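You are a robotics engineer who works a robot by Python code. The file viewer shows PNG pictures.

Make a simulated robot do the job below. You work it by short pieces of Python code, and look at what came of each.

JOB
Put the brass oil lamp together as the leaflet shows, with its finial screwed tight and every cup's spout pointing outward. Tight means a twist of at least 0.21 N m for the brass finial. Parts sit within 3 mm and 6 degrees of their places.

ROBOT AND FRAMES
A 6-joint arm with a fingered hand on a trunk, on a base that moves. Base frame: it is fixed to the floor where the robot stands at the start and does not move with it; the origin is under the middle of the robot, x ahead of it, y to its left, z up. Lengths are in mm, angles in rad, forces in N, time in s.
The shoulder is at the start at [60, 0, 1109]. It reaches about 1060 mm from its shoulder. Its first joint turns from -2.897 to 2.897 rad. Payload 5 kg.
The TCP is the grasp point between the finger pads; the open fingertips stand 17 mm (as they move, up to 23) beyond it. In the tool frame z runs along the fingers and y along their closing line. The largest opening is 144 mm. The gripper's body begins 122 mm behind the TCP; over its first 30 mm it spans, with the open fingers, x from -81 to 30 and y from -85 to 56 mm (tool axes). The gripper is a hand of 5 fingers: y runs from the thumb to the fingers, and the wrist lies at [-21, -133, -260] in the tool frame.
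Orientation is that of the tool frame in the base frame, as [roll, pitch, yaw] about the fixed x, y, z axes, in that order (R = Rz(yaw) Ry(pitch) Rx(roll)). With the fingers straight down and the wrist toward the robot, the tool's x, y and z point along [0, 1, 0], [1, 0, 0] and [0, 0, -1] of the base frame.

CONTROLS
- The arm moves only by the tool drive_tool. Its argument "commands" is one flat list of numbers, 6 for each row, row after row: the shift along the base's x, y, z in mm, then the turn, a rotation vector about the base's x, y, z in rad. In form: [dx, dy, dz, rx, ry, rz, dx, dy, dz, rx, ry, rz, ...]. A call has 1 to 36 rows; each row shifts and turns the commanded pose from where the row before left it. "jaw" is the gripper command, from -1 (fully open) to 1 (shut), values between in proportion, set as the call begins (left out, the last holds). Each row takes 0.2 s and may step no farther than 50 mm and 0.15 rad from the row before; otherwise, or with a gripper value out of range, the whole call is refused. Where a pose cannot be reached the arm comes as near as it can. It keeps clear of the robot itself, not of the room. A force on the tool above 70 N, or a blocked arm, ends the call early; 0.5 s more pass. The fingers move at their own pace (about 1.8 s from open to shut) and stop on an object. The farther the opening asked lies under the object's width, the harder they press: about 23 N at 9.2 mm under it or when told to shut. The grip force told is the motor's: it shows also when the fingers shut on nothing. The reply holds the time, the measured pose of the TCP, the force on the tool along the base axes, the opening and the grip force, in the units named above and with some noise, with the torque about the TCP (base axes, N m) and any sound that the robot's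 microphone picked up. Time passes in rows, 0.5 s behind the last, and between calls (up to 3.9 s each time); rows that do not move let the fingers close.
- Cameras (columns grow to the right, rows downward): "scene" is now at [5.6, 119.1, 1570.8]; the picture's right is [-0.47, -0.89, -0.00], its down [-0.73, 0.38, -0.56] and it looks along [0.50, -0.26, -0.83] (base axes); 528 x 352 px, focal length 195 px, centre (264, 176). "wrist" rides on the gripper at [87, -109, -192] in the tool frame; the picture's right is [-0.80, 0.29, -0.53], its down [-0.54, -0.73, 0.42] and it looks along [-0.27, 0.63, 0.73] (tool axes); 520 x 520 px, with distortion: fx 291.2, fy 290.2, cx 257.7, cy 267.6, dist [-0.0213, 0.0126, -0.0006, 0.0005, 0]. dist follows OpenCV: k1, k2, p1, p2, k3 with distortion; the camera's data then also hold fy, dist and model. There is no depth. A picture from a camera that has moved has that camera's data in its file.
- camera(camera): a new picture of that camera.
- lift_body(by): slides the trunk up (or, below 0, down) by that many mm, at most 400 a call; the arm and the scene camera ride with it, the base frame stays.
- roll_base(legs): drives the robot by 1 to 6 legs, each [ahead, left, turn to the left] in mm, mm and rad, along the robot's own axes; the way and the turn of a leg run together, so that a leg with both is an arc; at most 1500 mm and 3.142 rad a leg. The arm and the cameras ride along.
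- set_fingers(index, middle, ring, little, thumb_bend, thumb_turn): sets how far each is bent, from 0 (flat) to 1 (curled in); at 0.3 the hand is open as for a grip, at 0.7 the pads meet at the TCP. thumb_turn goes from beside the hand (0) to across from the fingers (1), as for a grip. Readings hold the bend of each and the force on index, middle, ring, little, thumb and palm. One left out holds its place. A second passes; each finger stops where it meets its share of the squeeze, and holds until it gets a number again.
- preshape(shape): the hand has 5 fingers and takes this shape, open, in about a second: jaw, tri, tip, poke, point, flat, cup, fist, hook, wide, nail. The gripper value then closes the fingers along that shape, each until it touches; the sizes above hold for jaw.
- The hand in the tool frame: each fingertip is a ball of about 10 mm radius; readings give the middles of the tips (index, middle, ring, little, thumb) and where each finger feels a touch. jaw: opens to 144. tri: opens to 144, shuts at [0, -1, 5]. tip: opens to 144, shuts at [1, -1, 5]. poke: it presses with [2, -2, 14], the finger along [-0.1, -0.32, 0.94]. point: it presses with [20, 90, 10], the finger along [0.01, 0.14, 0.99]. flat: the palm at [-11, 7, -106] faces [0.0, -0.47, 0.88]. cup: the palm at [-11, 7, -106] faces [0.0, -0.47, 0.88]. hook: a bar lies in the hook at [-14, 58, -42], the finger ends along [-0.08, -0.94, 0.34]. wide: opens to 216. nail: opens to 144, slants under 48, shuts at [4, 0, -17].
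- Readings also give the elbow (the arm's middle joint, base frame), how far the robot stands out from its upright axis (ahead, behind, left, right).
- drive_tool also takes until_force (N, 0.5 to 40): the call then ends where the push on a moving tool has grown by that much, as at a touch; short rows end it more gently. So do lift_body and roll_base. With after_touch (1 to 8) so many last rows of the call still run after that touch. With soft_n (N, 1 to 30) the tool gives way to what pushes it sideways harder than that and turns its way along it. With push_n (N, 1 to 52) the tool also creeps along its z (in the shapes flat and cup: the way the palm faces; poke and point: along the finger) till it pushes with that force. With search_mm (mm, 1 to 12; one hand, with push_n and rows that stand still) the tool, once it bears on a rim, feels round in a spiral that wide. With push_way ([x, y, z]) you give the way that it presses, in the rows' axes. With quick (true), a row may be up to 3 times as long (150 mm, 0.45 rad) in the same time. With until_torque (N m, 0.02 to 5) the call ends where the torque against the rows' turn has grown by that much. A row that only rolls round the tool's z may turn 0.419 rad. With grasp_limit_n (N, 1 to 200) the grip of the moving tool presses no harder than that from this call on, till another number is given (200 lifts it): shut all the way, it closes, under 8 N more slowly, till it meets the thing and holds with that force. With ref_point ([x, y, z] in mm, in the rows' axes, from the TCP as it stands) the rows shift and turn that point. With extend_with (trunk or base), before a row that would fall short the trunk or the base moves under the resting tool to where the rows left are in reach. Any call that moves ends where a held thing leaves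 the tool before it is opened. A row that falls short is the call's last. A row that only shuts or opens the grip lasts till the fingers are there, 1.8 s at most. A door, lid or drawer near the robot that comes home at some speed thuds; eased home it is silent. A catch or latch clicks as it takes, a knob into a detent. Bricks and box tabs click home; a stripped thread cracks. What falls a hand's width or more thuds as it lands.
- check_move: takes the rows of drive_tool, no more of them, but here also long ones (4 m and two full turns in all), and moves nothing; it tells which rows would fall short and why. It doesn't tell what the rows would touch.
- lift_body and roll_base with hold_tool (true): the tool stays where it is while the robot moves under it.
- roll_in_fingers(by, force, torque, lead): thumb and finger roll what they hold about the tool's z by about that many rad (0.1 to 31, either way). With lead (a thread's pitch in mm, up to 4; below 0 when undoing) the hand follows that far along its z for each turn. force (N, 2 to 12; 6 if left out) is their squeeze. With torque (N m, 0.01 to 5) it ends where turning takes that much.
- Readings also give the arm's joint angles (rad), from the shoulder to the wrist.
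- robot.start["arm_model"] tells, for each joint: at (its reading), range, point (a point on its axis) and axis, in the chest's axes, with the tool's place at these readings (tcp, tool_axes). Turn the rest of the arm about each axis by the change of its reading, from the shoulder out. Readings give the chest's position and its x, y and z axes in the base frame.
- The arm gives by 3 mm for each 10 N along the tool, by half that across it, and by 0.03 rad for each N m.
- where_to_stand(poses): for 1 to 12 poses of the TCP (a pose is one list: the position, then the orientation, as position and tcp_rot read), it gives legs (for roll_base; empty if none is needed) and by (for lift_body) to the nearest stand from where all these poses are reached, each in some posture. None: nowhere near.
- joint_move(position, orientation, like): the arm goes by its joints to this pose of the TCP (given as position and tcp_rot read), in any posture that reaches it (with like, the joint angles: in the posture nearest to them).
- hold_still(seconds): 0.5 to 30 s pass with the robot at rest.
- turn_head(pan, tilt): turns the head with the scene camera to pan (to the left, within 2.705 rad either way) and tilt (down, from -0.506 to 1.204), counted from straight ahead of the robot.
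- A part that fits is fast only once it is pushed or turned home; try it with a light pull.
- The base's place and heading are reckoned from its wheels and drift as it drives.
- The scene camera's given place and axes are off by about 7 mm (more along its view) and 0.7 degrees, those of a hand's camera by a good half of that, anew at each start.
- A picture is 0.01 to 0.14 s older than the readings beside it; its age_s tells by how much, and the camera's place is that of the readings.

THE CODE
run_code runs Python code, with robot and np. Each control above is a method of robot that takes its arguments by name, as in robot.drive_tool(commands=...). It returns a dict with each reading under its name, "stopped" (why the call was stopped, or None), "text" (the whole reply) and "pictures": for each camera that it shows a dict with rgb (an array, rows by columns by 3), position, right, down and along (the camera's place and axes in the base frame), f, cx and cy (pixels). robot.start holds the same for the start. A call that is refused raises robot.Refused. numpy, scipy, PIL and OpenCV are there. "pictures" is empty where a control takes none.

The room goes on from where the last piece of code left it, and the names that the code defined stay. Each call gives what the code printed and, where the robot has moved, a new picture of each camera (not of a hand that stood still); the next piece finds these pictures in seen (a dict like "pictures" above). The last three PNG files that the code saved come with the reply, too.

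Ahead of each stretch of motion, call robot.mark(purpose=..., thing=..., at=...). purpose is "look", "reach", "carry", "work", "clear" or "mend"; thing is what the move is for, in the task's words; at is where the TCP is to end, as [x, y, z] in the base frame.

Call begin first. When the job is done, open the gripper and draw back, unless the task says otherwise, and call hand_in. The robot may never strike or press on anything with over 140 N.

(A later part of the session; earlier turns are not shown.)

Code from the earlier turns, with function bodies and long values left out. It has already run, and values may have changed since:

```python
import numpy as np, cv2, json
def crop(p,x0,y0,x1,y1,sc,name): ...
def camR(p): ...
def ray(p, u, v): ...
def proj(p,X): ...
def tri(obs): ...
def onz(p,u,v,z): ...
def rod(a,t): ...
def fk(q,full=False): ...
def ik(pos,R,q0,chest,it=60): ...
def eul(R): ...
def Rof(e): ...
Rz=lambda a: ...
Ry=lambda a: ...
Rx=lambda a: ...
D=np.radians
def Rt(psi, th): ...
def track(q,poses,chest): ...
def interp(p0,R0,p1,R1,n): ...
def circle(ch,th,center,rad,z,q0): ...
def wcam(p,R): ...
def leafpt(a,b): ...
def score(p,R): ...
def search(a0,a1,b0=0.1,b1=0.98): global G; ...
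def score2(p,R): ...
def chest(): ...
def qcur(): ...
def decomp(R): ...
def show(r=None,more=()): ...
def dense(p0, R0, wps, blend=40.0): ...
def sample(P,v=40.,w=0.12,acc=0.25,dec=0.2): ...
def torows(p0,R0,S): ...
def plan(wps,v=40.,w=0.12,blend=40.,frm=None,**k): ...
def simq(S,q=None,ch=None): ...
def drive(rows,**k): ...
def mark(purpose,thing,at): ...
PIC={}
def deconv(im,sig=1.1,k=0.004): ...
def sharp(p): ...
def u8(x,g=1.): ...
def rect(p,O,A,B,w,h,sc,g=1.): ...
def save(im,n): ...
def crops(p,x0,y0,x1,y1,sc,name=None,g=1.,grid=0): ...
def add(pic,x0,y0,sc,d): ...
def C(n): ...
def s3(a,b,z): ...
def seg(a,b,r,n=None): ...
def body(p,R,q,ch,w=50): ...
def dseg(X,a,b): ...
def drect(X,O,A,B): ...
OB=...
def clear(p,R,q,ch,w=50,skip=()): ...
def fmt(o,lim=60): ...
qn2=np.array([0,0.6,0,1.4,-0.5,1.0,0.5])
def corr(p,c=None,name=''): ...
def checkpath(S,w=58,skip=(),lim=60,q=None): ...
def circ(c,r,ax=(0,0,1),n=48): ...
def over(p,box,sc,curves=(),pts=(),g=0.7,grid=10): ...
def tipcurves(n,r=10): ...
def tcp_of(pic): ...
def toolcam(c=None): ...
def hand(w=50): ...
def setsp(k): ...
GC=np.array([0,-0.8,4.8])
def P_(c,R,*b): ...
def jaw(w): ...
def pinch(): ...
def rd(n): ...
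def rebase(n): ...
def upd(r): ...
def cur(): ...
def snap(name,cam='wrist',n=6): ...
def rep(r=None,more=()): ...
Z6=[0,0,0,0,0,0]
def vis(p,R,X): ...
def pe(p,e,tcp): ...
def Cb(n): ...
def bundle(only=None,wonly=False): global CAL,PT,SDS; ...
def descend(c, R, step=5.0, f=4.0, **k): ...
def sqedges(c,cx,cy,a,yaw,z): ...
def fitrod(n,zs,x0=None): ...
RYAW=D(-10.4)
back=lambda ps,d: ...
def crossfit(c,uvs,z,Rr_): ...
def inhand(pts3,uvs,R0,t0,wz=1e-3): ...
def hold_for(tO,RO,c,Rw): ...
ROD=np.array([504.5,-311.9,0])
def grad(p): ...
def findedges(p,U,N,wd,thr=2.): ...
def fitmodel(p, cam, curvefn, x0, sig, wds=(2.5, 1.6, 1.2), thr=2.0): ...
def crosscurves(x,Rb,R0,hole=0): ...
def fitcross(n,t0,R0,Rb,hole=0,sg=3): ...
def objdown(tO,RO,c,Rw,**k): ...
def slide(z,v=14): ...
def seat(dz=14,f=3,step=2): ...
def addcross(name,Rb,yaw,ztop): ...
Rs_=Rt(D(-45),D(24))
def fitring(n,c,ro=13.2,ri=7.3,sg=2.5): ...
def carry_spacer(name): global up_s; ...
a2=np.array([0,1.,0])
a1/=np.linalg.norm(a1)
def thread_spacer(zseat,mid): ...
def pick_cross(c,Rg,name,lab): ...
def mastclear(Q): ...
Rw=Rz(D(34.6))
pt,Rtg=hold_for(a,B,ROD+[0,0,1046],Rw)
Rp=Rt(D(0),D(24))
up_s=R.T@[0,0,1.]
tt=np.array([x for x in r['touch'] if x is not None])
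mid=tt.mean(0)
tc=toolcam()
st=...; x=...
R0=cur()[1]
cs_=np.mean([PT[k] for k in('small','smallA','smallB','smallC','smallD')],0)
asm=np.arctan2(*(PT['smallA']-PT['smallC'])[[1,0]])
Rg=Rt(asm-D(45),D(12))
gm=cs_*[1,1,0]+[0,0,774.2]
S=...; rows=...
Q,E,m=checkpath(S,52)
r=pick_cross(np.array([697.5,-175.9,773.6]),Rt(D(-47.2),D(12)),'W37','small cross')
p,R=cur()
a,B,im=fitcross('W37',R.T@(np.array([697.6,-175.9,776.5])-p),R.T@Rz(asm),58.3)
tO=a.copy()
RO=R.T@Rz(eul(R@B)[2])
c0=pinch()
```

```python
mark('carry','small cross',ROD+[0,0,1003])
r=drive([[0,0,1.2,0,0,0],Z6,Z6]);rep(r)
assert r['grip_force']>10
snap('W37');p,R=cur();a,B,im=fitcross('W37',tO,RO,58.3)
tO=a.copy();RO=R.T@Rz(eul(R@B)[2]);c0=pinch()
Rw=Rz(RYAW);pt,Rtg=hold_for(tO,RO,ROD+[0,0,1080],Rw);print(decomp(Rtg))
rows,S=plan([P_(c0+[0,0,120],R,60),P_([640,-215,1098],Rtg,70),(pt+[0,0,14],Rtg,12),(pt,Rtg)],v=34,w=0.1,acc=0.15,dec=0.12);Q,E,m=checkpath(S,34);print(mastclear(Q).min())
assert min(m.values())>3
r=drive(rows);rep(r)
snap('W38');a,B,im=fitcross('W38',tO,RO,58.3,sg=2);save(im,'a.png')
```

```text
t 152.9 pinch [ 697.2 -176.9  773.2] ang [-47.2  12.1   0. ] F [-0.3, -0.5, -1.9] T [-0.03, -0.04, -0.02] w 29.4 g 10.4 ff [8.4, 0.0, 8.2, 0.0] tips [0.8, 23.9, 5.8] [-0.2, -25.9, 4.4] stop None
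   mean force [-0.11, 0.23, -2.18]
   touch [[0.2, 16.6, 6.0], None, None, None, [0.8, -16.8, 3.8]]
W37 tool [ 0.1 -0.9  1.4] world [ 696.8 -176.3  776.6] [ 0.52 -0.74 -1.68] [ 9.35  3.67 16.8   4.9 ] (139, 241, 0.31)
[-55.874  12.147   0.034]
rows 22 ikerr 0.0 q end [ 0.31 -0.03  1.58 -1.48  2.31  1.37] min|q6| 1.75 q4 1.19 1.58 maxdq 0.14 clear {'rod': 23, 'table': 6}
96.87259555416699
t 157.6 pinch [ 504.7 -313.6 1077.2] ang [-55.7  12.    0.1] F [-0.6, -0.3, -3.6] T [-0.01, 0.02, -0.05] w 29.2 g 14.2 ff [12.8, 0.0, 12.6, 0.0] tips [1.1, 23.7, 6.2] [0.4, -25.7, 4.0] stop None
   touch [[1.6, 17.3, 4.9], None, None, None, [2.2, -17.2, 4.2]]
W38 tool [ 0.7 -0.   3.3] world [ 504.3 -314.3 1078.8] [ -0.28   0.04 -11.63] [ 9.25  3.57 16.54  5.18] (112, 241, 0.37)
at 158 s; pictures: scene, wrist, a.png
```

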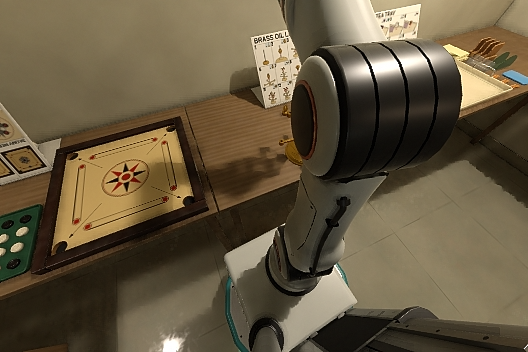

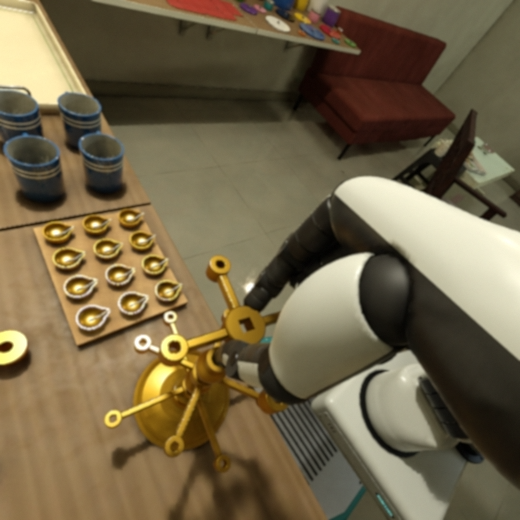

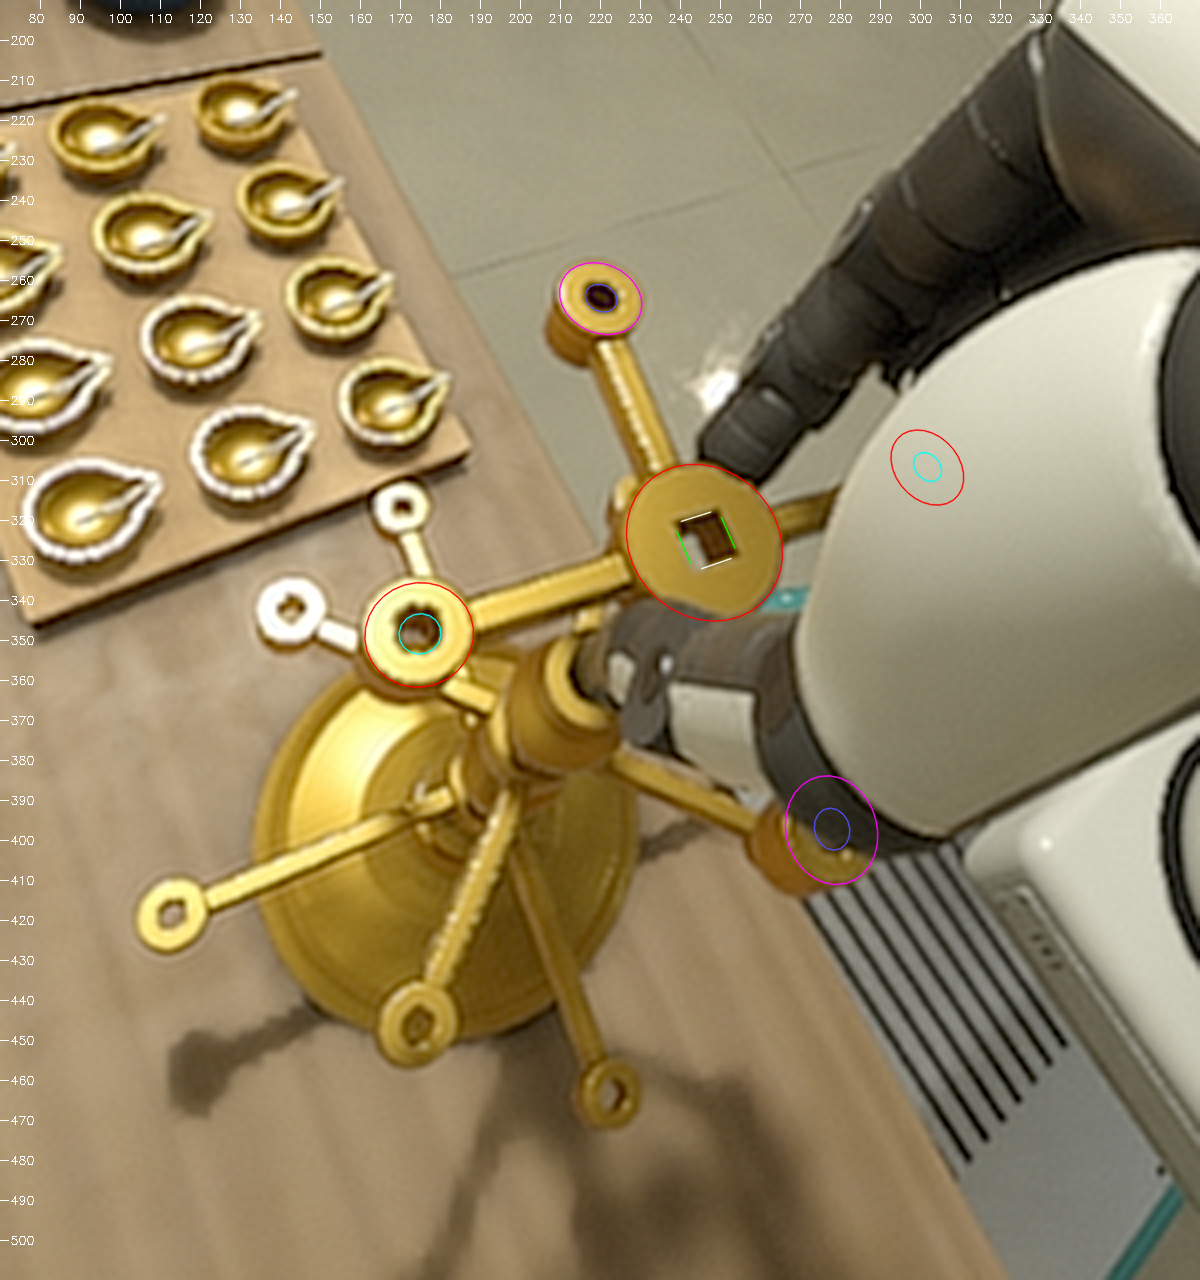

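```python
TIERS=[(105.,0.,858.),(82.,45.,931.),(58.3,0.,1004.)]
def sock(t,k,x=np.zeros(4)):
    Rb,a0,z=TIERS[t];return ROD+x[:3]+Rz(RYAW+x[3]+D(a0)+k*np.pi/2)@[Rb,0,z]
def fitlamp(n,which,sig=(2,2,1.5,.02),wds=(2.5,1.6,1.2),x0=(0,0,0,0)):
    f=lambda x:[circ(sock(t,k,x),r_,n=m) for t,k in which for r_,m in((9.5,28),(3.9,14))]
    x,st=fitmodel(PIC[n],C(n),f,x0,np.array(sig),wds);print(n,'lamp offset',x[:3].round(2),'yaw',np.degrees(x[3]).round(2),st);return x,f(x)
x,cs=fitlamp('W38',[(0,0),(0,1),(0,3),(1,0),(1,3)]);save(over(C('W38'),(90,290,290,490),6,cs),'a.png')
for n,w in(('W35',[(0,0),(0,1),(0,3),(1,0),(1,3)]),('W31',[(0,1),(0,2),(0,3)]),('W26',[(0,0),(0,1),(0,3)]),('W34',[(0,0),(0,1),(0,3),(1,0),(1,3)])):fitlamp(n,w)
```

```text
W38 lamp offset [-0.81 -0.85 -1.33] yaw -0.28 (205, 220, 0.4)
W35 lamp offset [ 0.61 -0.6   0.67] yaw -0.15 (214, 220, 0.46)
W31 lamp offset [ 0.59 -0.71 -0.79] yaw -0.07 (97, 132, 0.42)
W26 lamp offset [ 1.01 -0.59 -0.3 ] yaw 0.15 (118, 132, 0.46)
W34 lamp offset [ 0.59 -0.95  0.03] yaw -0.12 (216, 220, 0.38)
at 158 s; pictures: a.png
```

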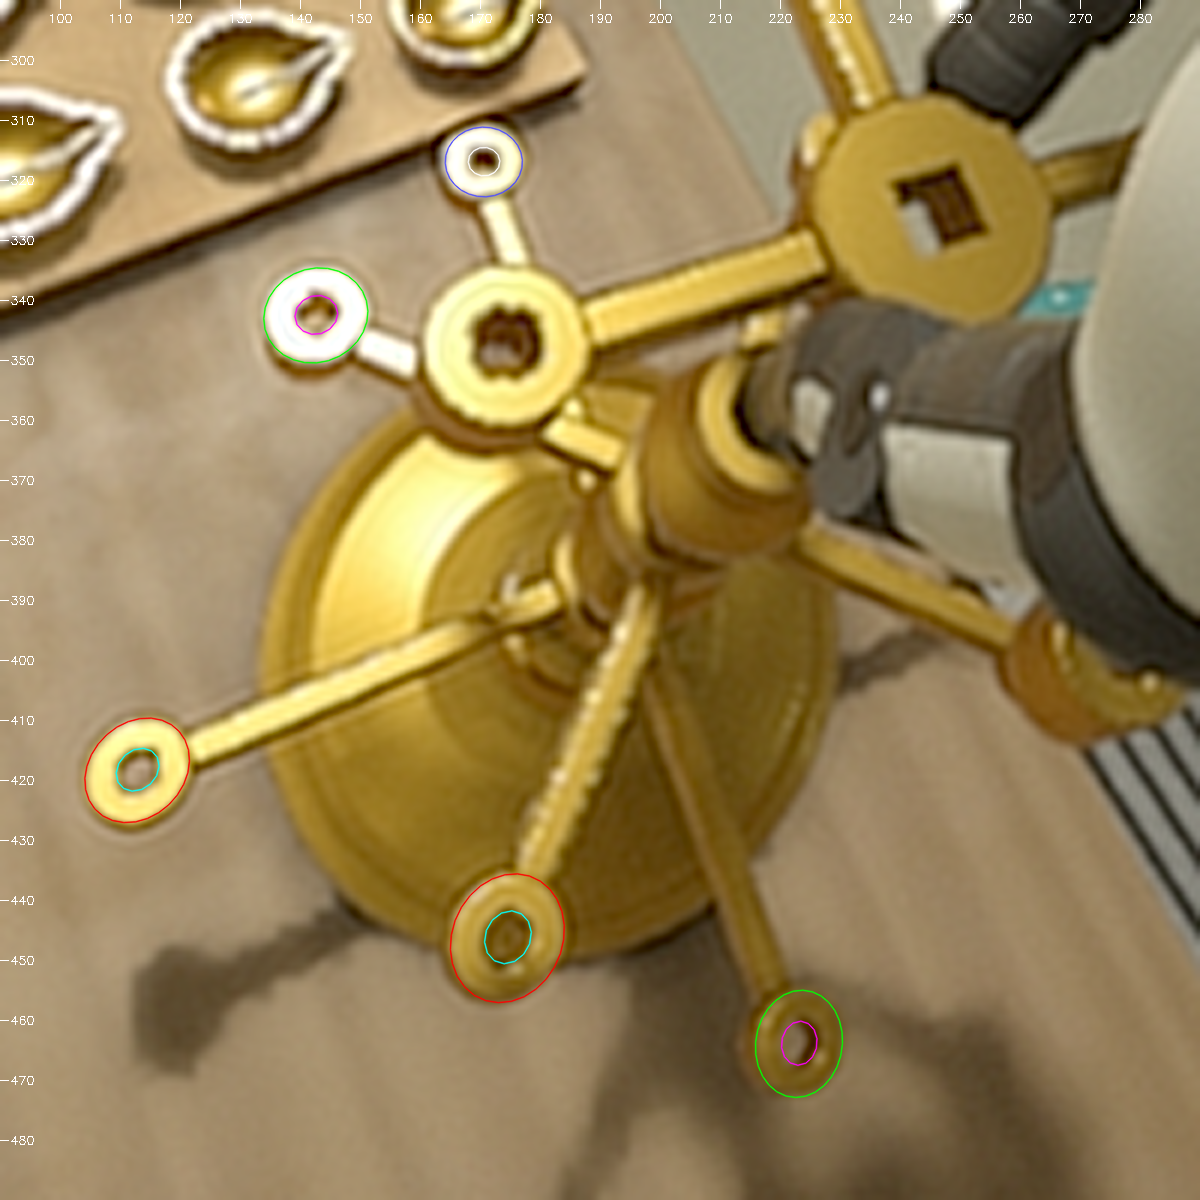

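```python
tO,RO=a.copy(),B.copy()
r=objdown(tO,RO,ROD+[-0.3,-0.6,1044],Rz(RYAW-D(0.3)),f=3,step=4,m=2);rep(r)
snap('W39');a,B,im=fitcross('W39',tO,RO,58.3,sg=1.5)
save(over(C('W39'),(205,285,285,365),12,[circ(ROD+[0,0,1052],3.3),circ(ROD+[0,0,1044],4)]),'a.png')
if not r['stopped'] and np.hypot(*r['wrist_force'][:2])<2.5:
    r=drive([[0,0,-4,0,0,0]]*8+[[0,0,-2,0,0,0]]*9,until_force=4);rep(r)
    snap('W40');a,B,im=fitcross('W40',tO,RO,58.3,sg=1.5);save(im,'b.png')
```

```text
t 159.8 pinch [ 504.7 -311.2 1042.7] ang [-54.9  12.   -0. ] F [-0.2, -0.2, -2.2] T [-0.01, 0.02, 0.03] w 28.7 g 13.6 ff [12.7, 0.0, 12.3, 0.0] tips [1.1, 23.7, 6.2] [0.4, -25.7, 4.0] stop None
   touch [[1.0, 17.0, 5.5], None, None, None, [1.3, -16.9, 4.3]]
W39 tool [ 1.1 -0.2  2.6] world [ 504.6 -312.  1045.1] [ -0.31  -0.15 -10.93] [ 9.26  3.88 16.53  5.38] (134, 241, 0.38)
t 163.2 pinch [ 503.1 -311.7 1003.8] ang [-54.8  12.   -0. ] F [1.7, -0.7, -2.7] T [0.0, 0.01, -0.01] w 29.2 g 14.2 ff [12.4, 0.0, 12.8, 0.0] tips [1.1, 23.3, 5.2] [-0.5, -26.8, 3.7] stop stopped in row 14: the force on the tool changed by as much as was asked; the commanded pose now lies on the row's line, as far along as the tool got
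   touch [[1.3, 16.0, 6.0], None, None, None, [1.4, -18.5, 3.8]]
   stopped in row 14 the force on the tool changed by as much as was asked; the commanded pose now lies on the row's line, as far along as the tool got
W40 tool [ 1.3 -0.7  2.2] world [ 503.5 -312.4 1006.6] [ 0.57  0.33 -9.89] [ 9.21  3.84 16.58  5.41] (123, 241, 0.37)
at 163 s; pictures: scene, wrist, a.png, b.png
```

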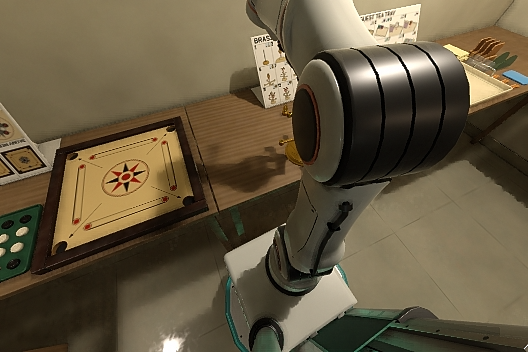

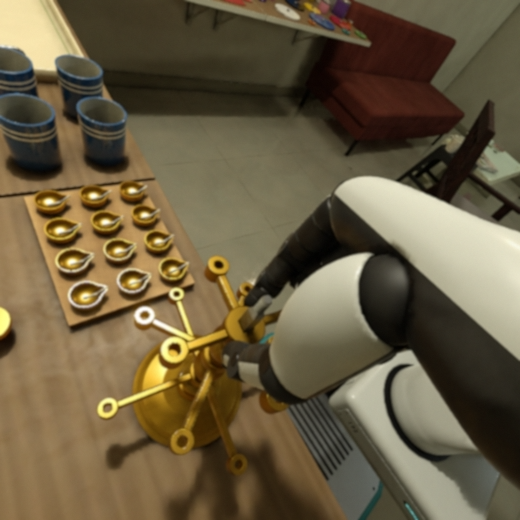

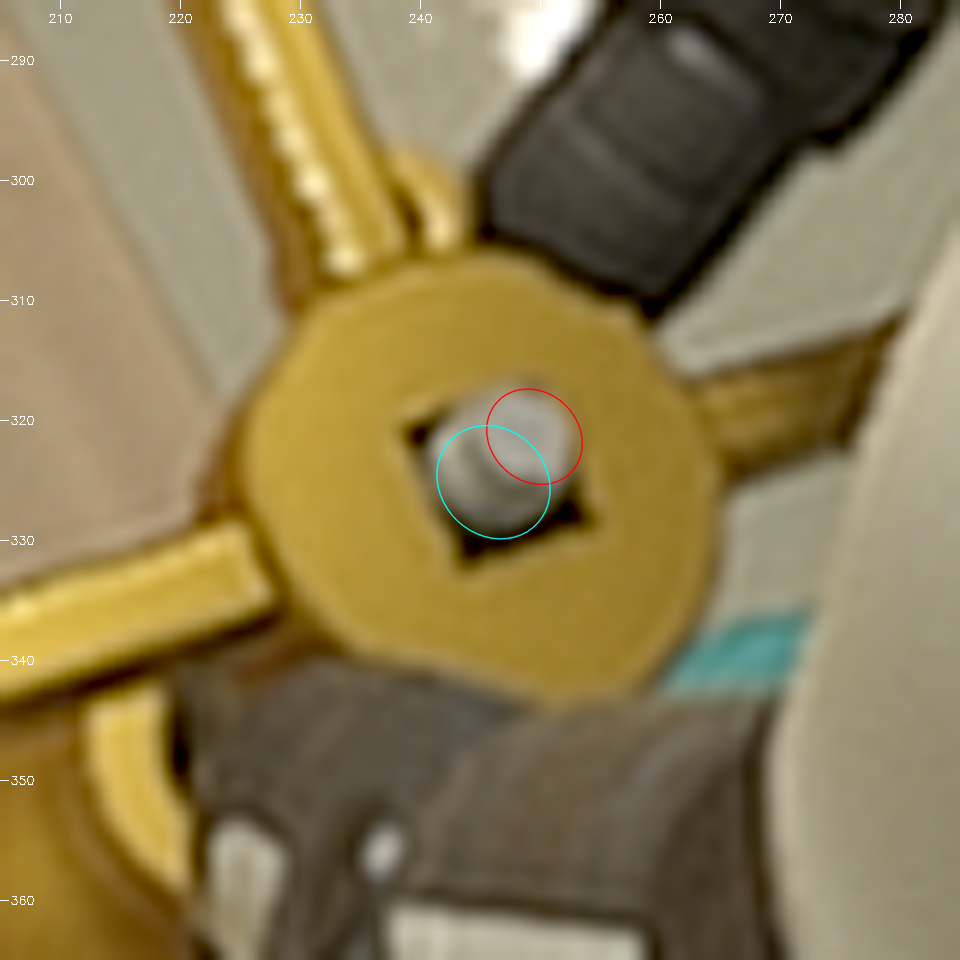

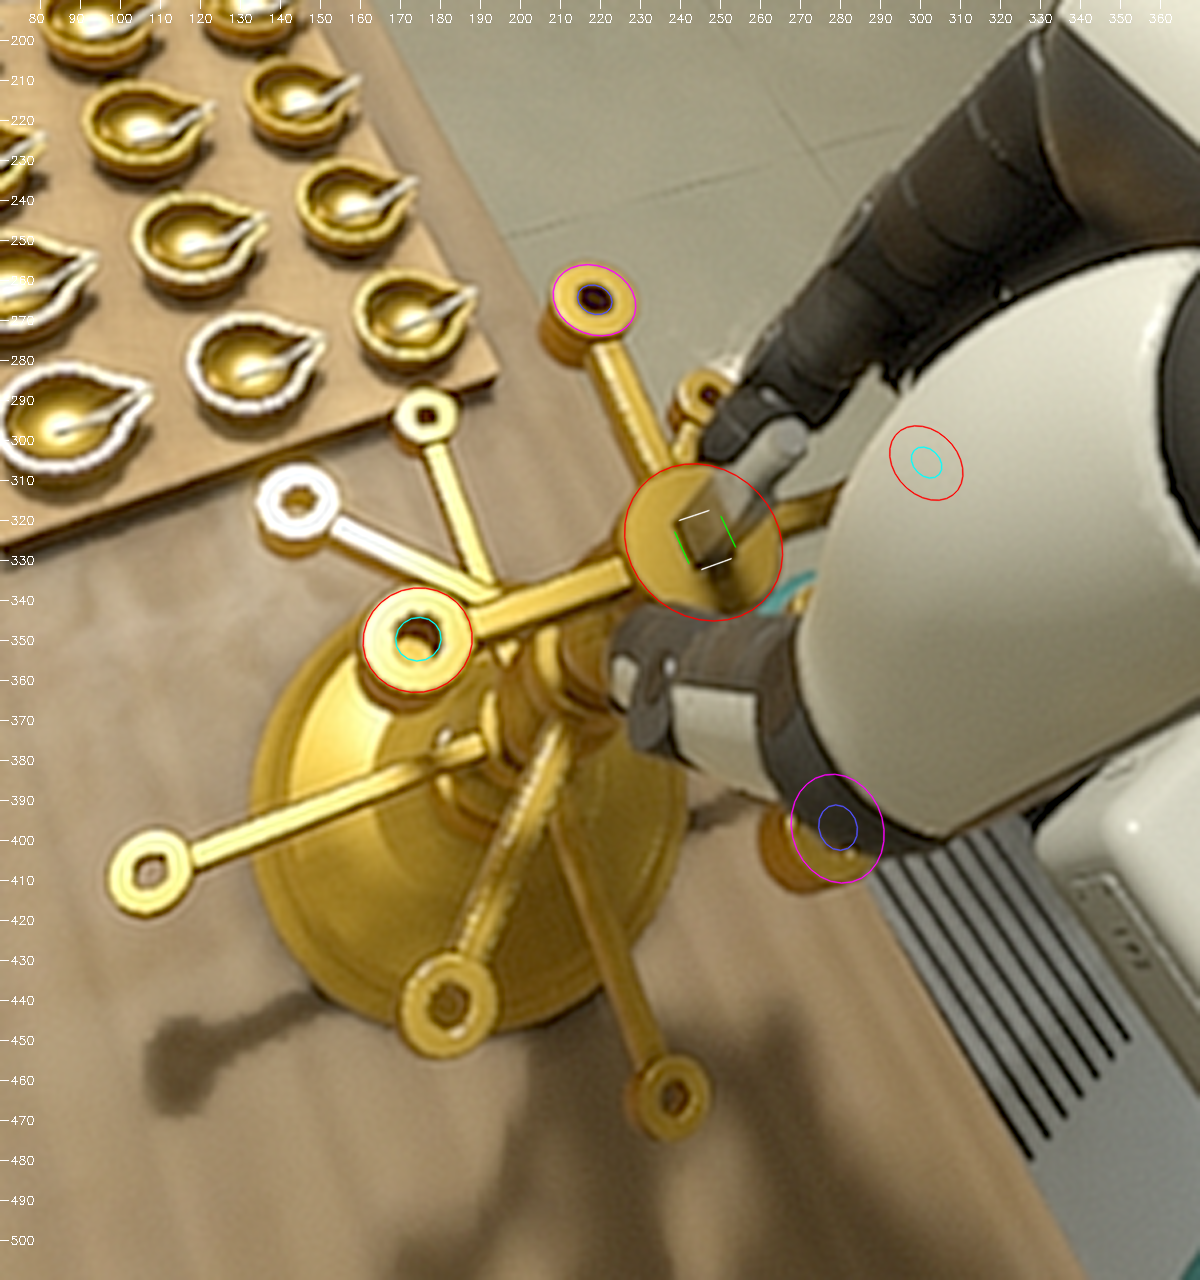

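```python
def lathe(c,prof): return [circ(c+[0,0,h],r_) for h,r_ in prof]
cr=PT['crown']*[1,1,0]+[0,0,761];fn=PT['fintip']*[1,1,0]+[0,0,761]
def around(n,X,hw,sc,cs,g=0.8):
    u=proj(Cb(n),X)[0];x0,y0=int(np.clip(u[0]-hw,0,520-2*hw)),int(np.clip(u[1]-hw,0,520-2*hw));return over(Cb(n),(x0,y0,x0+2*hw,y0+2*hw),sc,cs,g=g,grid=0)
cp=lathe(cr,[(32.5,22),(26,22),(0,12.5),(32.5,6)]);fp=lathe(fn,[(0,14),(13,14),(20,6),(30,10),(53,1)])
save(np.vstack([np.hstack([around(n,cr+[0,0,16],30,8,cp) for n in('W16','W24','W37')]),np.hstack([around(n,cr+[0,0,16],30,8,[]) for n in('W16','W24','W37')])]),'a.png')
save(np.vstack([np.hstack([around(n,fn+[0,0,24],36,7,fp) for n in('W16','W24','W37')]),np.hstack([around(n,fn+[0,0,24],36,7,[]) for n in('W16','W24','W37')])]),'b.png')
crops(PIC['W22'],270,5,370,135,8,'c.png',0.8,10)
```

```text
at 163 s; pictures: a.png, b.png, c.png
```

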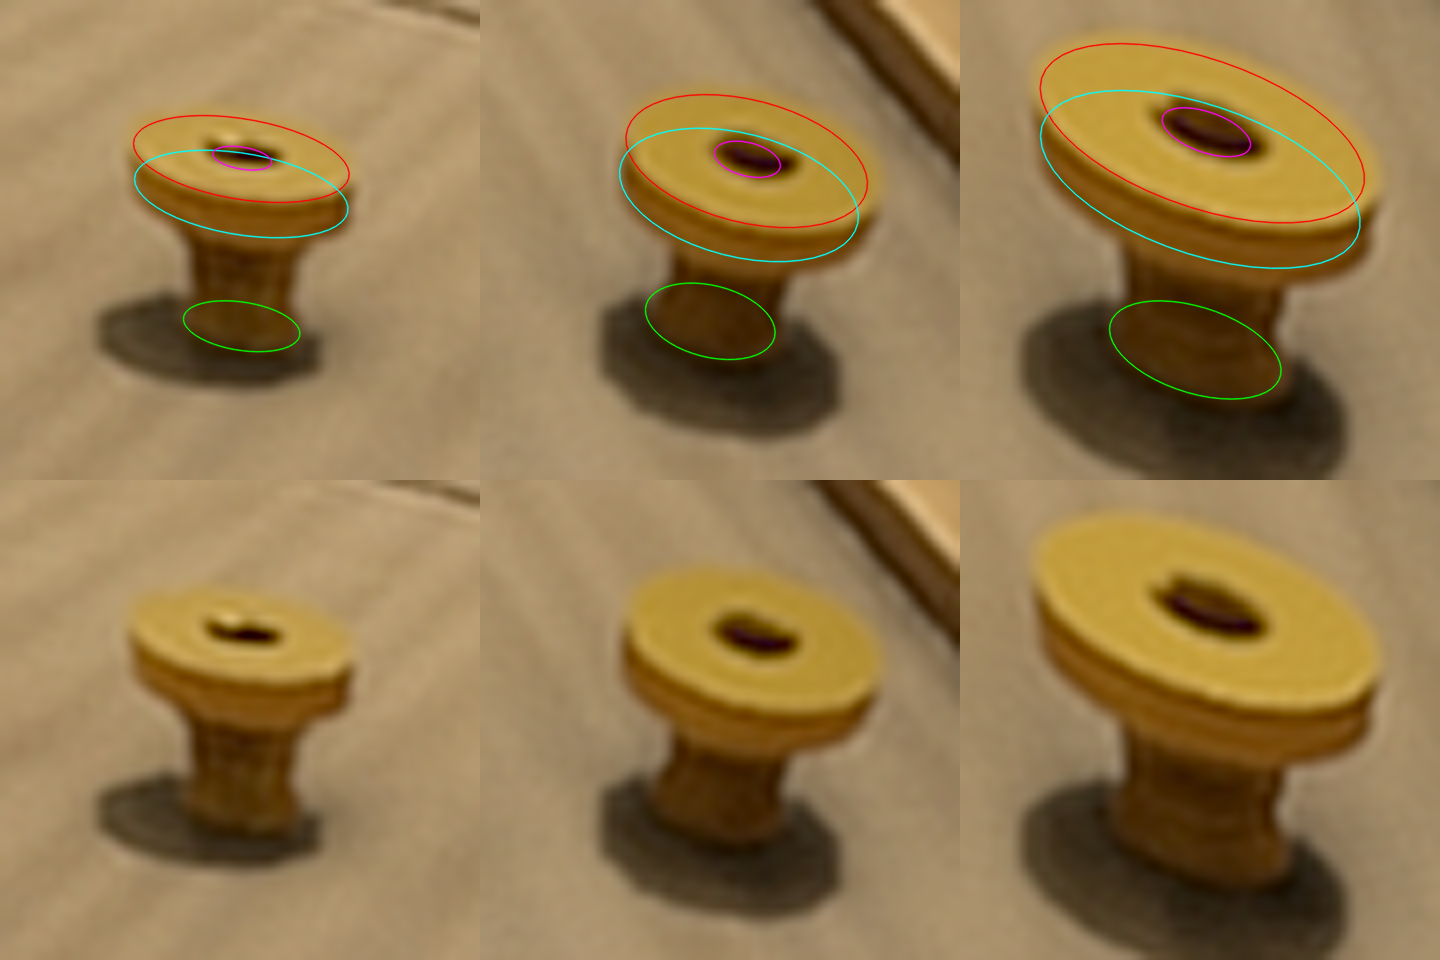

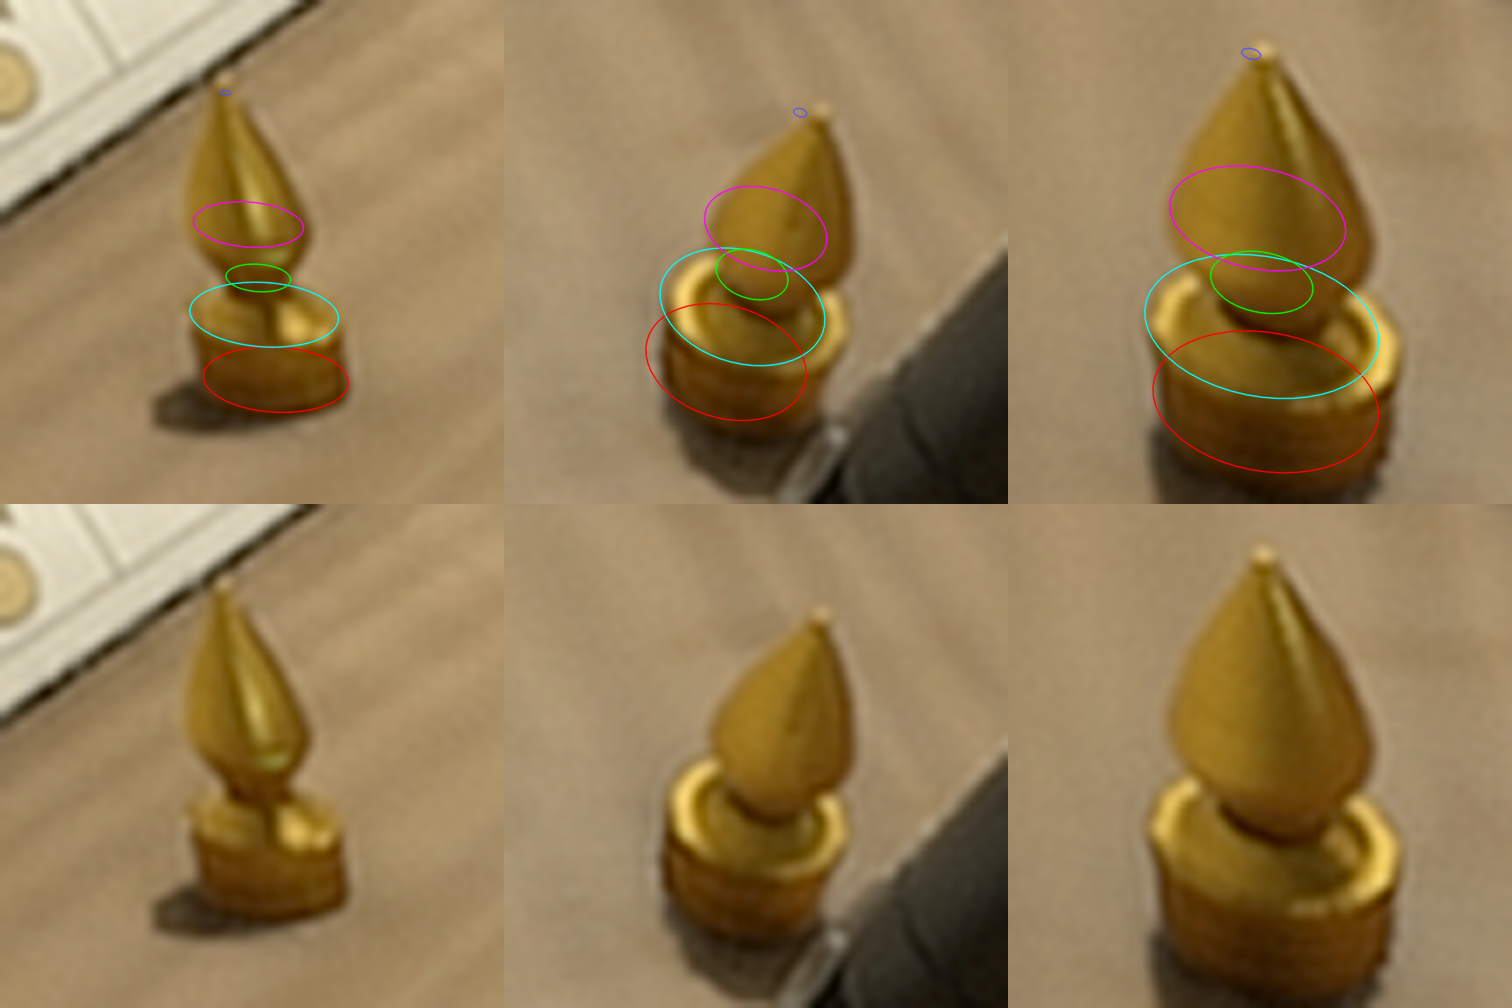

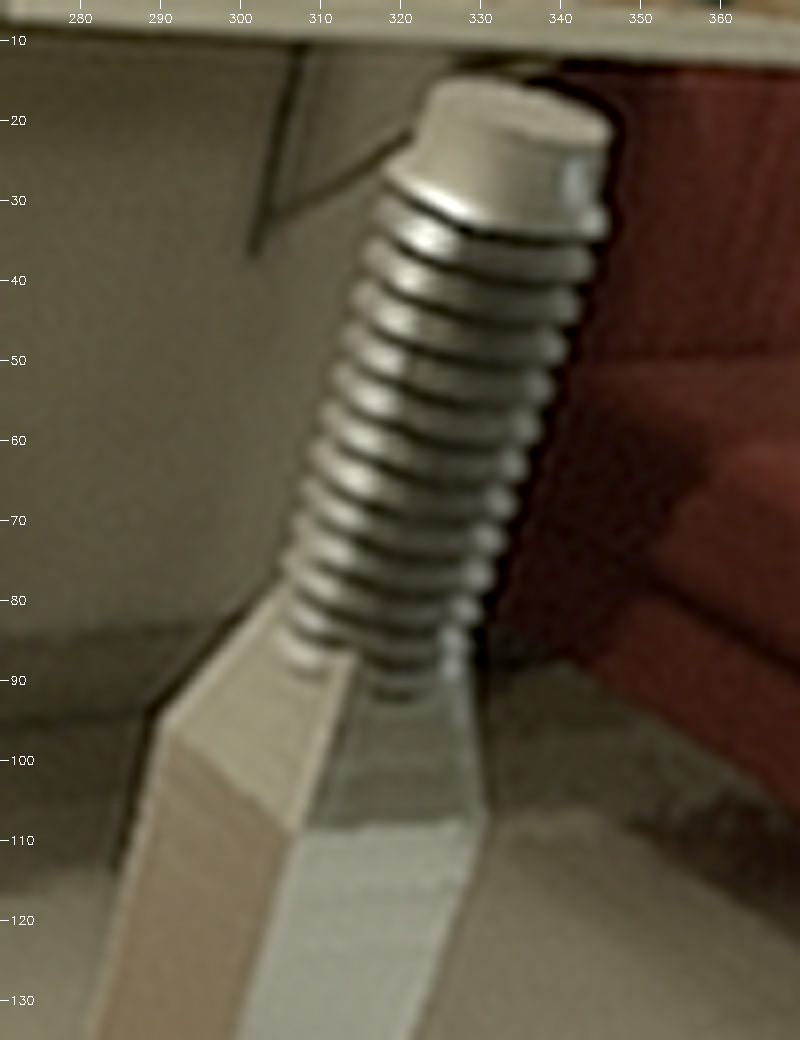

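```python
ta,tb,tc_=PT['trayA'],PT['trayB'],PT['trayC']
ex=(ta-tb)/np.linalg.norm(ta-tb);ey=np.array([-ex[1],ex[0],0]);print(np.linalg.norm(ta-tb),np.linalg.norm(ta-tc_),np.degrees(np.arctan2(ex[1],ex[0])))
# rectified top view at rim height from two pictures
for z in(792,):
    ims=[rect(C(n),tb*[1,1,0]+ex*200+ey*10+[0,0,z],-ey,-ex,260,215,2.8,0.8) for n in('W22','W30')]
save(np.hstack(ims),'a.png')
crops(PIC['W22'],55,190,175,300,11,'b.png',0.8,10)
c=C('W22');print([round(float(tri([(c,331,v),(dict(c,position=ROD+[0,0,2000]),0,0)])[0][2]),1) for v in()])
def zrod(c,u,v):
    o,d=ray(c,u,v);t=((ROD-o)[:2]@d[:2])/(d[:2]@d[:2]);return (o+d*t)[2]
print(zrod(c,342,37.3),zrod(c,329.5,76.8),(zrod(c,342,37.3)-zrod(c,329.5,76.8))/8,zrod(c,334.5,19),zrod(c,331.5,29.5))
```

```text
187.8906761435863 241.136620640523 -4.096506713711992
[]
1049.8838324175251 1039.7104826952336 1.271668715286438 1053.2310281151174 1050.8911840741505
at 163 s; pictures: a.png, b.png
```

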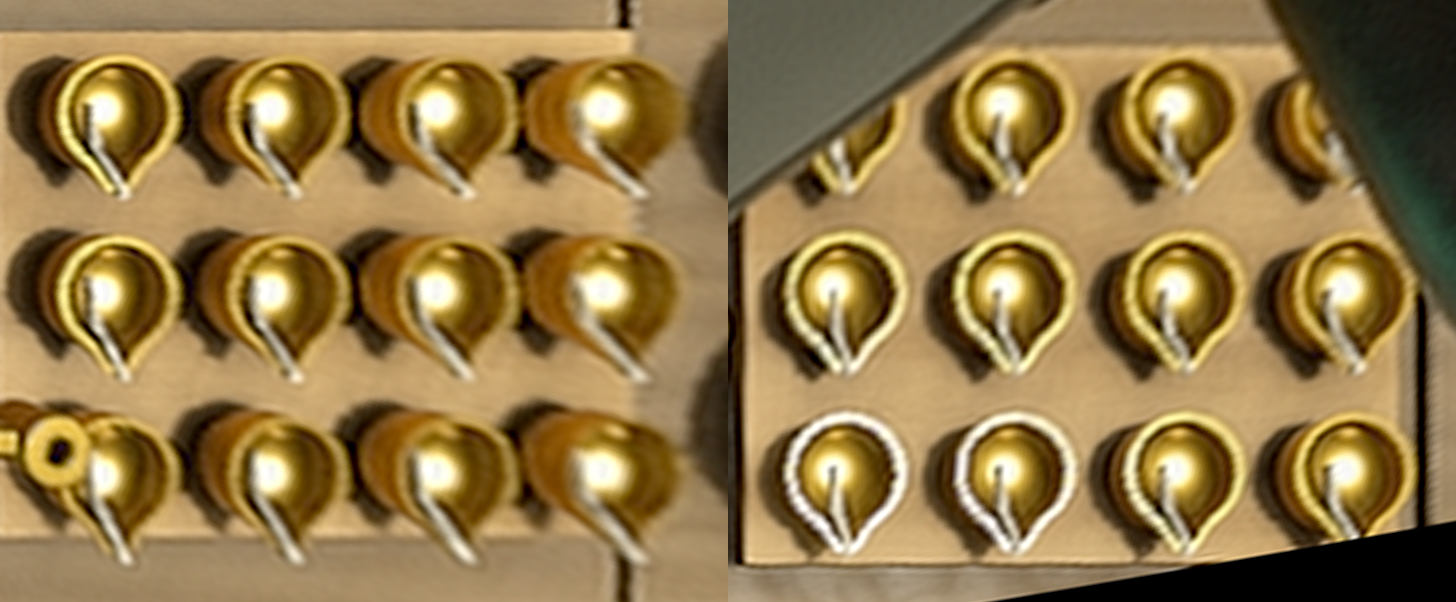

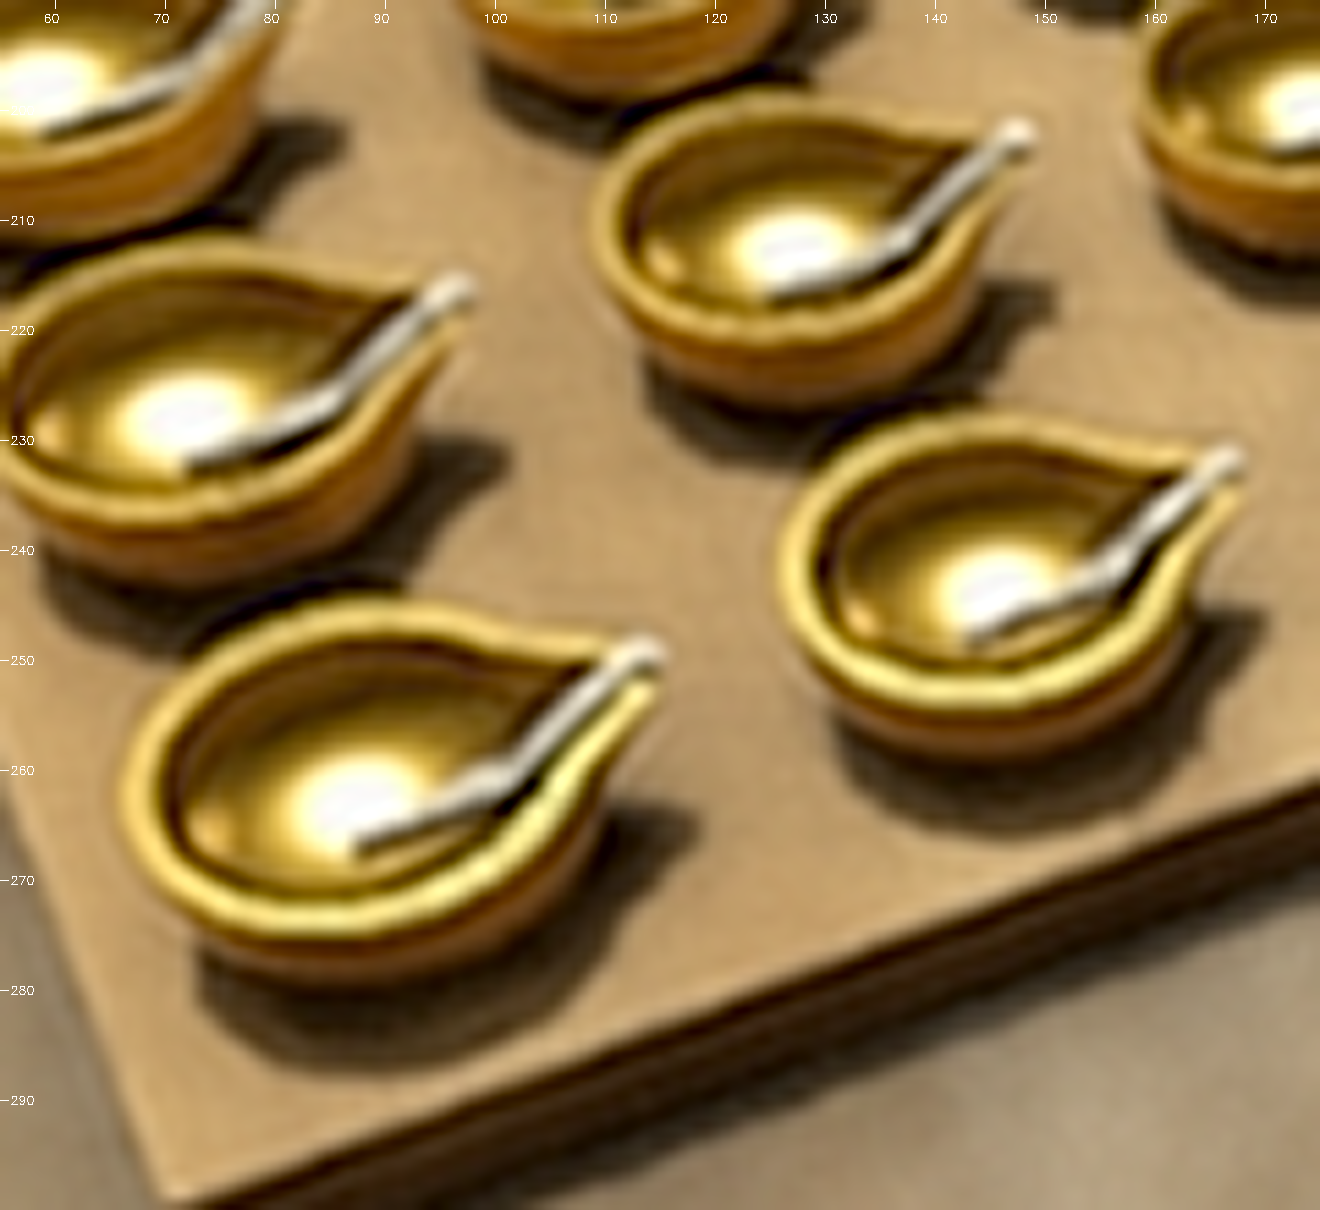

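```python
addcross('small',58.3,RYAW,1005)
OB['rod']=(ROD+[0,0,800],ROD+[0,0,1046],6.5)
TRYAW=np.arctan2(ex[1],ex[0])
def cuppos(i,j): return tb*[1,1,0]+ex*(32+64*i)-ey*(32+60*j)+[0,0,792.5]
OBfull=dict(OB);OBfull['crownL']=(ROD+[0,0,1030],ROD+[0,0,1034],23);OBfull['finL']=(ROD+[0,0,1045],ROD+[0,0,1085],13)
for k in('fin','crown'):OBfull.pop(k)
OBfull['mugs']=([470,-800,830],[570,-810,830],48)
places=[(0,0,-32),(0,1,32),(0,2,-32),(0,3,32),(1,0,10),(1,1,0),(1,2,-10),(1,3,0),(2,0,-32),(2,1,20),(2,2,-32),(2,3,20)]
def psi_place(t,k,dl):
    rot=(np.degrees(RYAW)+TIERS[t][1]+90*k-(180+np.degrees(TRYAW))+180)%360-180
    return np.degrees(TRYAW)+dl+rot
def evalstand(bx,by,bz,th=18,verbose=False):
    global OB
    ch=np.array([bx,by,bz],float);keep=OB;OB=OBfull;out=[]
    for t,k,dl in places:
        ps0=np.degrees(TRYAW)+dl;ps1=psi_place(t,k,dl)
        c0=cuppos(1,1.5);c1=sock(t,k)+[0,0,15]
        q,e,_=ik(*P_(c0,Rt(D(ps0),D(th))),qn2,ch,200);qs=[q];em=e
        for a_ in np.linspace(0,1,20)[1:]:
            c=c0+(c1-c0)*a_;c[2]=c0[2]+(c1[2]+40-c0[2])*min(1,a_*2)
            q,e,_=ik(*P_(c,Rt(D(ps0+(ps1-ps0)*a_),D(th))),q,ch);qs.append(q);em=max(em,e)
        q,e,_=ik(*P_(c1,Rt(D(ps1),D(th))),q,ch);qs=np.array(qs+[q])
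        o=clear(*P_(c1,Rt(D(ps1),D(th))),q,ch,50);o.pop('table')
        out.append((t,k,round(ps1),round(max(em,e)),qs[:,1].min().round(2),qs[:,3].min().round(2),qs[:,3].max().round(2),np.abs(qs[:,5]).min().round(2),np.abs(qs[:,6]).max().round(2),round(mastclear(qs).min()),fmt(o,25)))
    OB=keep
    if verbose:[print('   ',*x) for x in out]
    a=np.array([x[3:10] for x in out],float);print((bx,by,bz),'err',a[:,0].max(),'q2',a[:,1].min(),'q4',a[:,2].min(),a[:,3].max(),'q6',a[:,4].min(),'q7',a[:,5].max(),'mast',a[:,6].min())
evalstand(95,-42,929,verbose=True)
for st in[(-40,-330,929),(-80,-330,929),(-80,-420,929),(-60,-200,929),(-120,-330,929)]:evalstand(*st,verbose=st==(-80,-330,929))
```

```text
0 0 138 0 0.07 1.22 2.03 0.38 2.27 107 {'big': 19, 'mid': 0}
    0 1 -68 0 -0.19 1.86 2.19 0.31 2.3 53 {'big': 19, 'mid': 1}
    0 2 -42 0 -0.47 1.87 2.46 0.86 1.98 0 {'big': 19, 'mid': 0}
    0 3 112 0 0.29 1.49 1.86 0.48 2.12 107 {'big': 19, 'mid': 1}
    1 0 -135 778 0.08 0.03 2.01 0.23 3.0 107 {'mid': 19, 'small': 19}
    1 1 -55 0 -0.28 1.98 2.13 0.31 1.97 23 {'mid': 19}
    1 2 25 0 -0.51 1.97 2.32 0.46 1.61 -25 {'mid': 19, 'small': 20}
    1 3 125 0 0.12 1.2 1.98 0.29 2.2 107 {'mid': 19}
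    2 0 138 0 -0.04 1.03 1.97 0.55 2.45 107 {'small': 18, 'crownL': 17}
    2 1 -80 0 -0.15 1.52 2.02 0.3 1.79 69 {'small': 18}
    2 2 -42 0 -0.38 1.78 2.06 0.86 1.91 12 {'small': 18, 'crownL': 17}
    2 3 100 0 0.09 1.44 1.93 0.3 1.82 107 {'small': 18}
(95, -42, 929) err 778.0 q2 -0.51 q4 0.03 2.46 q6 0.23 q7 3.0 mast -25.0
(-40, -330, 929) err 775.0 q2 -0.51 q4 0.03 2.33 q6 0.21 q7 3.0 mast 19.0
    0 0 138 0 -0.02 1.2 2.06 0.52 2.16 98 {'big': 19, 'mid': 0}
    0 1 -68 609 0.03 0.03 2.18 0.26 3.0 103 {'big': 19, 'mid': 1}
    0 2 -42 0 0.11 1.8 1.88 1.37 2.3 105 {'big': 19, 'mid': 0}
    0 3 112 0 -0.04 1.83 2.17 0.24 1.52 107 {'big': 19, 'mid': 1}
    1 0 -135 755 0.14 0.03 2.13 0.65 3.0 105 {'mid': 19, 'small': 19}
    1 1 -55 0 0.07 1.31 2.07 0.83 2.01 107 {'mid': 19}
    1 2 25 0 -0.39 2.0 2.24 1.01 2.06 57 {'mid': 19, 'small': 20}
    1 3 125 0 -0.1 1.4 2.11 0.55 2.0 80 {'mid': 19}
    2 0 138 0 -0.15 1.07 1.97 0.87 2.16 60 {'small': 18, 'crownL': 17}
    2 1 -80 742 0.02 0.03 2.16 0.46 3.0 101 {'small': 18}
    2 2 -42 0 0.15 1.38 1.8 1.37 2.16 107 {'small': 18, 'crownL': 17}
    2 3 100 0 -0.18 1.67 2.16 0.45 1.76 52 {'small': 18}
(-80, -330, 929) err 755.0 q2 -0.39 q4 0.03 2.24 q6 0.24 q7 3.0 mast 52.0
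(-80, -420, 929) err 758.0 q2 -0.32 q4 0.03 2.27 q6 0.31 q7 3.0 mast 38.0
(-60, -200, 929) err 746.0 q2 -0.43 q4 0.03 2.27 q6 0.22 q7 3.0 mast 18.0
(-120, -330, 929) err 742.0 q2 -0.28 q4 0.03 2.14 q6 0.28 q7 3.0 mast 65.0
at 163 s; pictures: none, as the robot has not moved
```

```python
places=[(0,0,-28,28,0),(0,1,28,28,0),(0,2,-28,28,0),(0,3,28,28,0),(1,0,-15,10,360),(1,1,0,12,0),(1,2,-10,12,0),(1,3,0,12,0),(2,0,-32,8,0),(2,1,32,8,0),(2,2,-20,8,0),(2,3,20,8,0)]
def evalstand(bx,by,bz,verbose=False):
    global OB
    ch=np.array([bx,by,bz],float);keep=OB;OB=OBfull;out=[]
    for t,k,dl,th,ad in places:
        ps0=np.degrees(TRYAW)+dl;ps1=psi_place(t,k,dl)+ad
        c0=cuppos(1,1.5);c1=sock(t,k)+[0,0,15]
        q,e,_=ik(*P_(c0,Rt(D(ps0),D(th))),qn2,ch,200);qs=[q];em=e
        for a_ in np.linspace(0,1,20)[1:]:
            c=c0+(c1-c0)*a_;c[2]=c0[2]+(c1[2]+40-c0[2])*min(1,a_*2)
            q,e,_=ik(*P_(c,Rt(D(ps0+(ps1-ps0)*a_),D(th))),q,ch,25);qs.append(q);em=max(em,e)
        q,e,_=ik(*P_(c1,Rt(D(ps1),D(th))),q,ch,25);qs=np.array(qs+[q])
        o=clear(*P_(c1,Rt(D(ps1),D(th))),q,ch,50);o.pop('table');o.pop(['big','mid','small'][t])
        out.append((t,k,round(ps1),round(max(em,e)),qs[:,1].min().round(2),qs[:,3].min().round(2),qs[:,3].max().round(2),np.abs(qs[:,5]).min().round(2),np.abs(qs[:,6]).max().round(2),round(mastclear(qs[::3]).min()),round(min(o.values())),fmt(o,25)))
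    OB=keep
    if verbose:[print('   ',*x) for x in out]
    a=np.array([x[3:11] for x in out],float);print((bx,by,bz),'err',a[:,0].max(),'q2',a[:,1].min(),'q4',a[:,2].min(),a[:,3].max(),'q6',a[:,4].min(),'q7',a[:,5].max(),'mast',a[:,6].min(),'clr',a[:,7].min())
for st in[(-40,-330,929),(-60,-260,929),(-80,-260,880),(-100,-260,929),(-60,-260,860),(-60,-180,929)]:evalstand(*st,verbose=st[:2]==(-60,-260))
```

```text
(-40, -330, 929) err 857.0 q2 -0.44 q4 0.03 2.4 q6 0.03 q7 3.0 mast 26.0 clr 8.0
    0 0 142 0 -0.03 0.92 2.19 0.27 2.42 107 13 {'mid': 13}
    0 1 -72 622 -0.05 1.36 2.27 0.07 2.06 86 13 {'mid': 13}
    0 2 -38 0 -0.07 2.0 2.15 1.06 2.48 82 13 {'mid': 13}
    0 3 108 0 0.05 1.71 2.2 0.07 1.62 107 13 {'mid': 13}
    1 0 200 132 -0.03 0.58 2.01 0.6 3.0 105 8 {'small': 8}
    1 1 -55 0 0.08 1.44 1.97 0.84 1.93 107 24 {'small': 24}
    1 2 25 0 -0.39 1.91 2.22 1.01 1.81 44 15 {'small': 15}
    1 3 125 0 -0.05 1.42 2.01 0.61 1.73 104 24 {'small': 24}
    2 0 138 0 -0.08 1.2 1.83 1.01 1.82 83 17 {'crownL': 17}
    2 1 -68 750 0.04 0.03 2.03 0.42 3.0 107 17 {'crownL': 17}
    2 2 -30 0 0.06 1.47 1.76 1.26 1.76 105 24 {'crownL': 24}
    2 3 100 0 -0.13 1.68 2.01 0.6 1.36 71 25 {'crownL': 25}
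(-60, -260, 929) err 750.0 q2 -0.39 q4 0.03 2.27 q6 0.07 q7 3.0 mast 44.0 clr 8.0
(-80, -260, 880) err 915.0 q2 -0.34 q4 0.03 2.16 q6 0.18 q7 3.0 mast 48.0 clr 8.0
(-100, -260, 929) err 835.0 q2 -0.28 q4 0.03 2.16 q6 0.05 q7 3.0 mast 54.0 clr 8.0
    0 0 142 0 -0.11 0.72 2.1 0.47 2.22 79 13 {'mid': 13}
    0 1 -72 767 -0.14 0.03 2.18 0.23 3.0 65 13 {'mid': 13}
    0 2 -38 0 -0.13 1.94 2.05 1.17 2.27 75 13 {'mid': 13}
    0 3 108 0 -0.03 1.6 2.13 0.23 1.55 107 13 {'mid': 13}
    1 0 200 788 -0.07 0.06 1.9 0.79 3.0 92 8 {'small': 8}
    1 1 -55 853 0.05 0.03 1.9 0.97 3.0 107 24 {'small': 24}
    1 2 25 0 -0.4 1.78 2.06 1.14 1.62 44 15 {'small': 15}
    1 3 125 0 -0.07 1.24 1.92 0.8 1.61 95 24 {'small': 24}
    2 0 138 0 -0.06 0.94 1.7 1.2 1.73 92 17 {'crownL': 17}
    2 1 -68 955 0.0 0.03 1.96 0.59 3.0 107 17 {'crownL': 17}
    2 2 -30 0 0.08 1.25 1.68 1.39 1.6 107 24 {'crownL': 24}
    2 3 100 0 -0.11 1.47 1.93 0.74 1.12 83 25 {'crownL': 25}
(-60, -260, 860) err 955.0 q2 -0.4 q4 0.03 2.18 q6 0.23 q7 3.0 mast 44.0 clr 8.0
(-60, -180, 929) err 810.0 q2 -0.36 q4 0.03 2.22 q6 0.1 q7 3.0 mast 22.0 clr 8.0
at 163 s; pictures: none, as the robot has not moved
```

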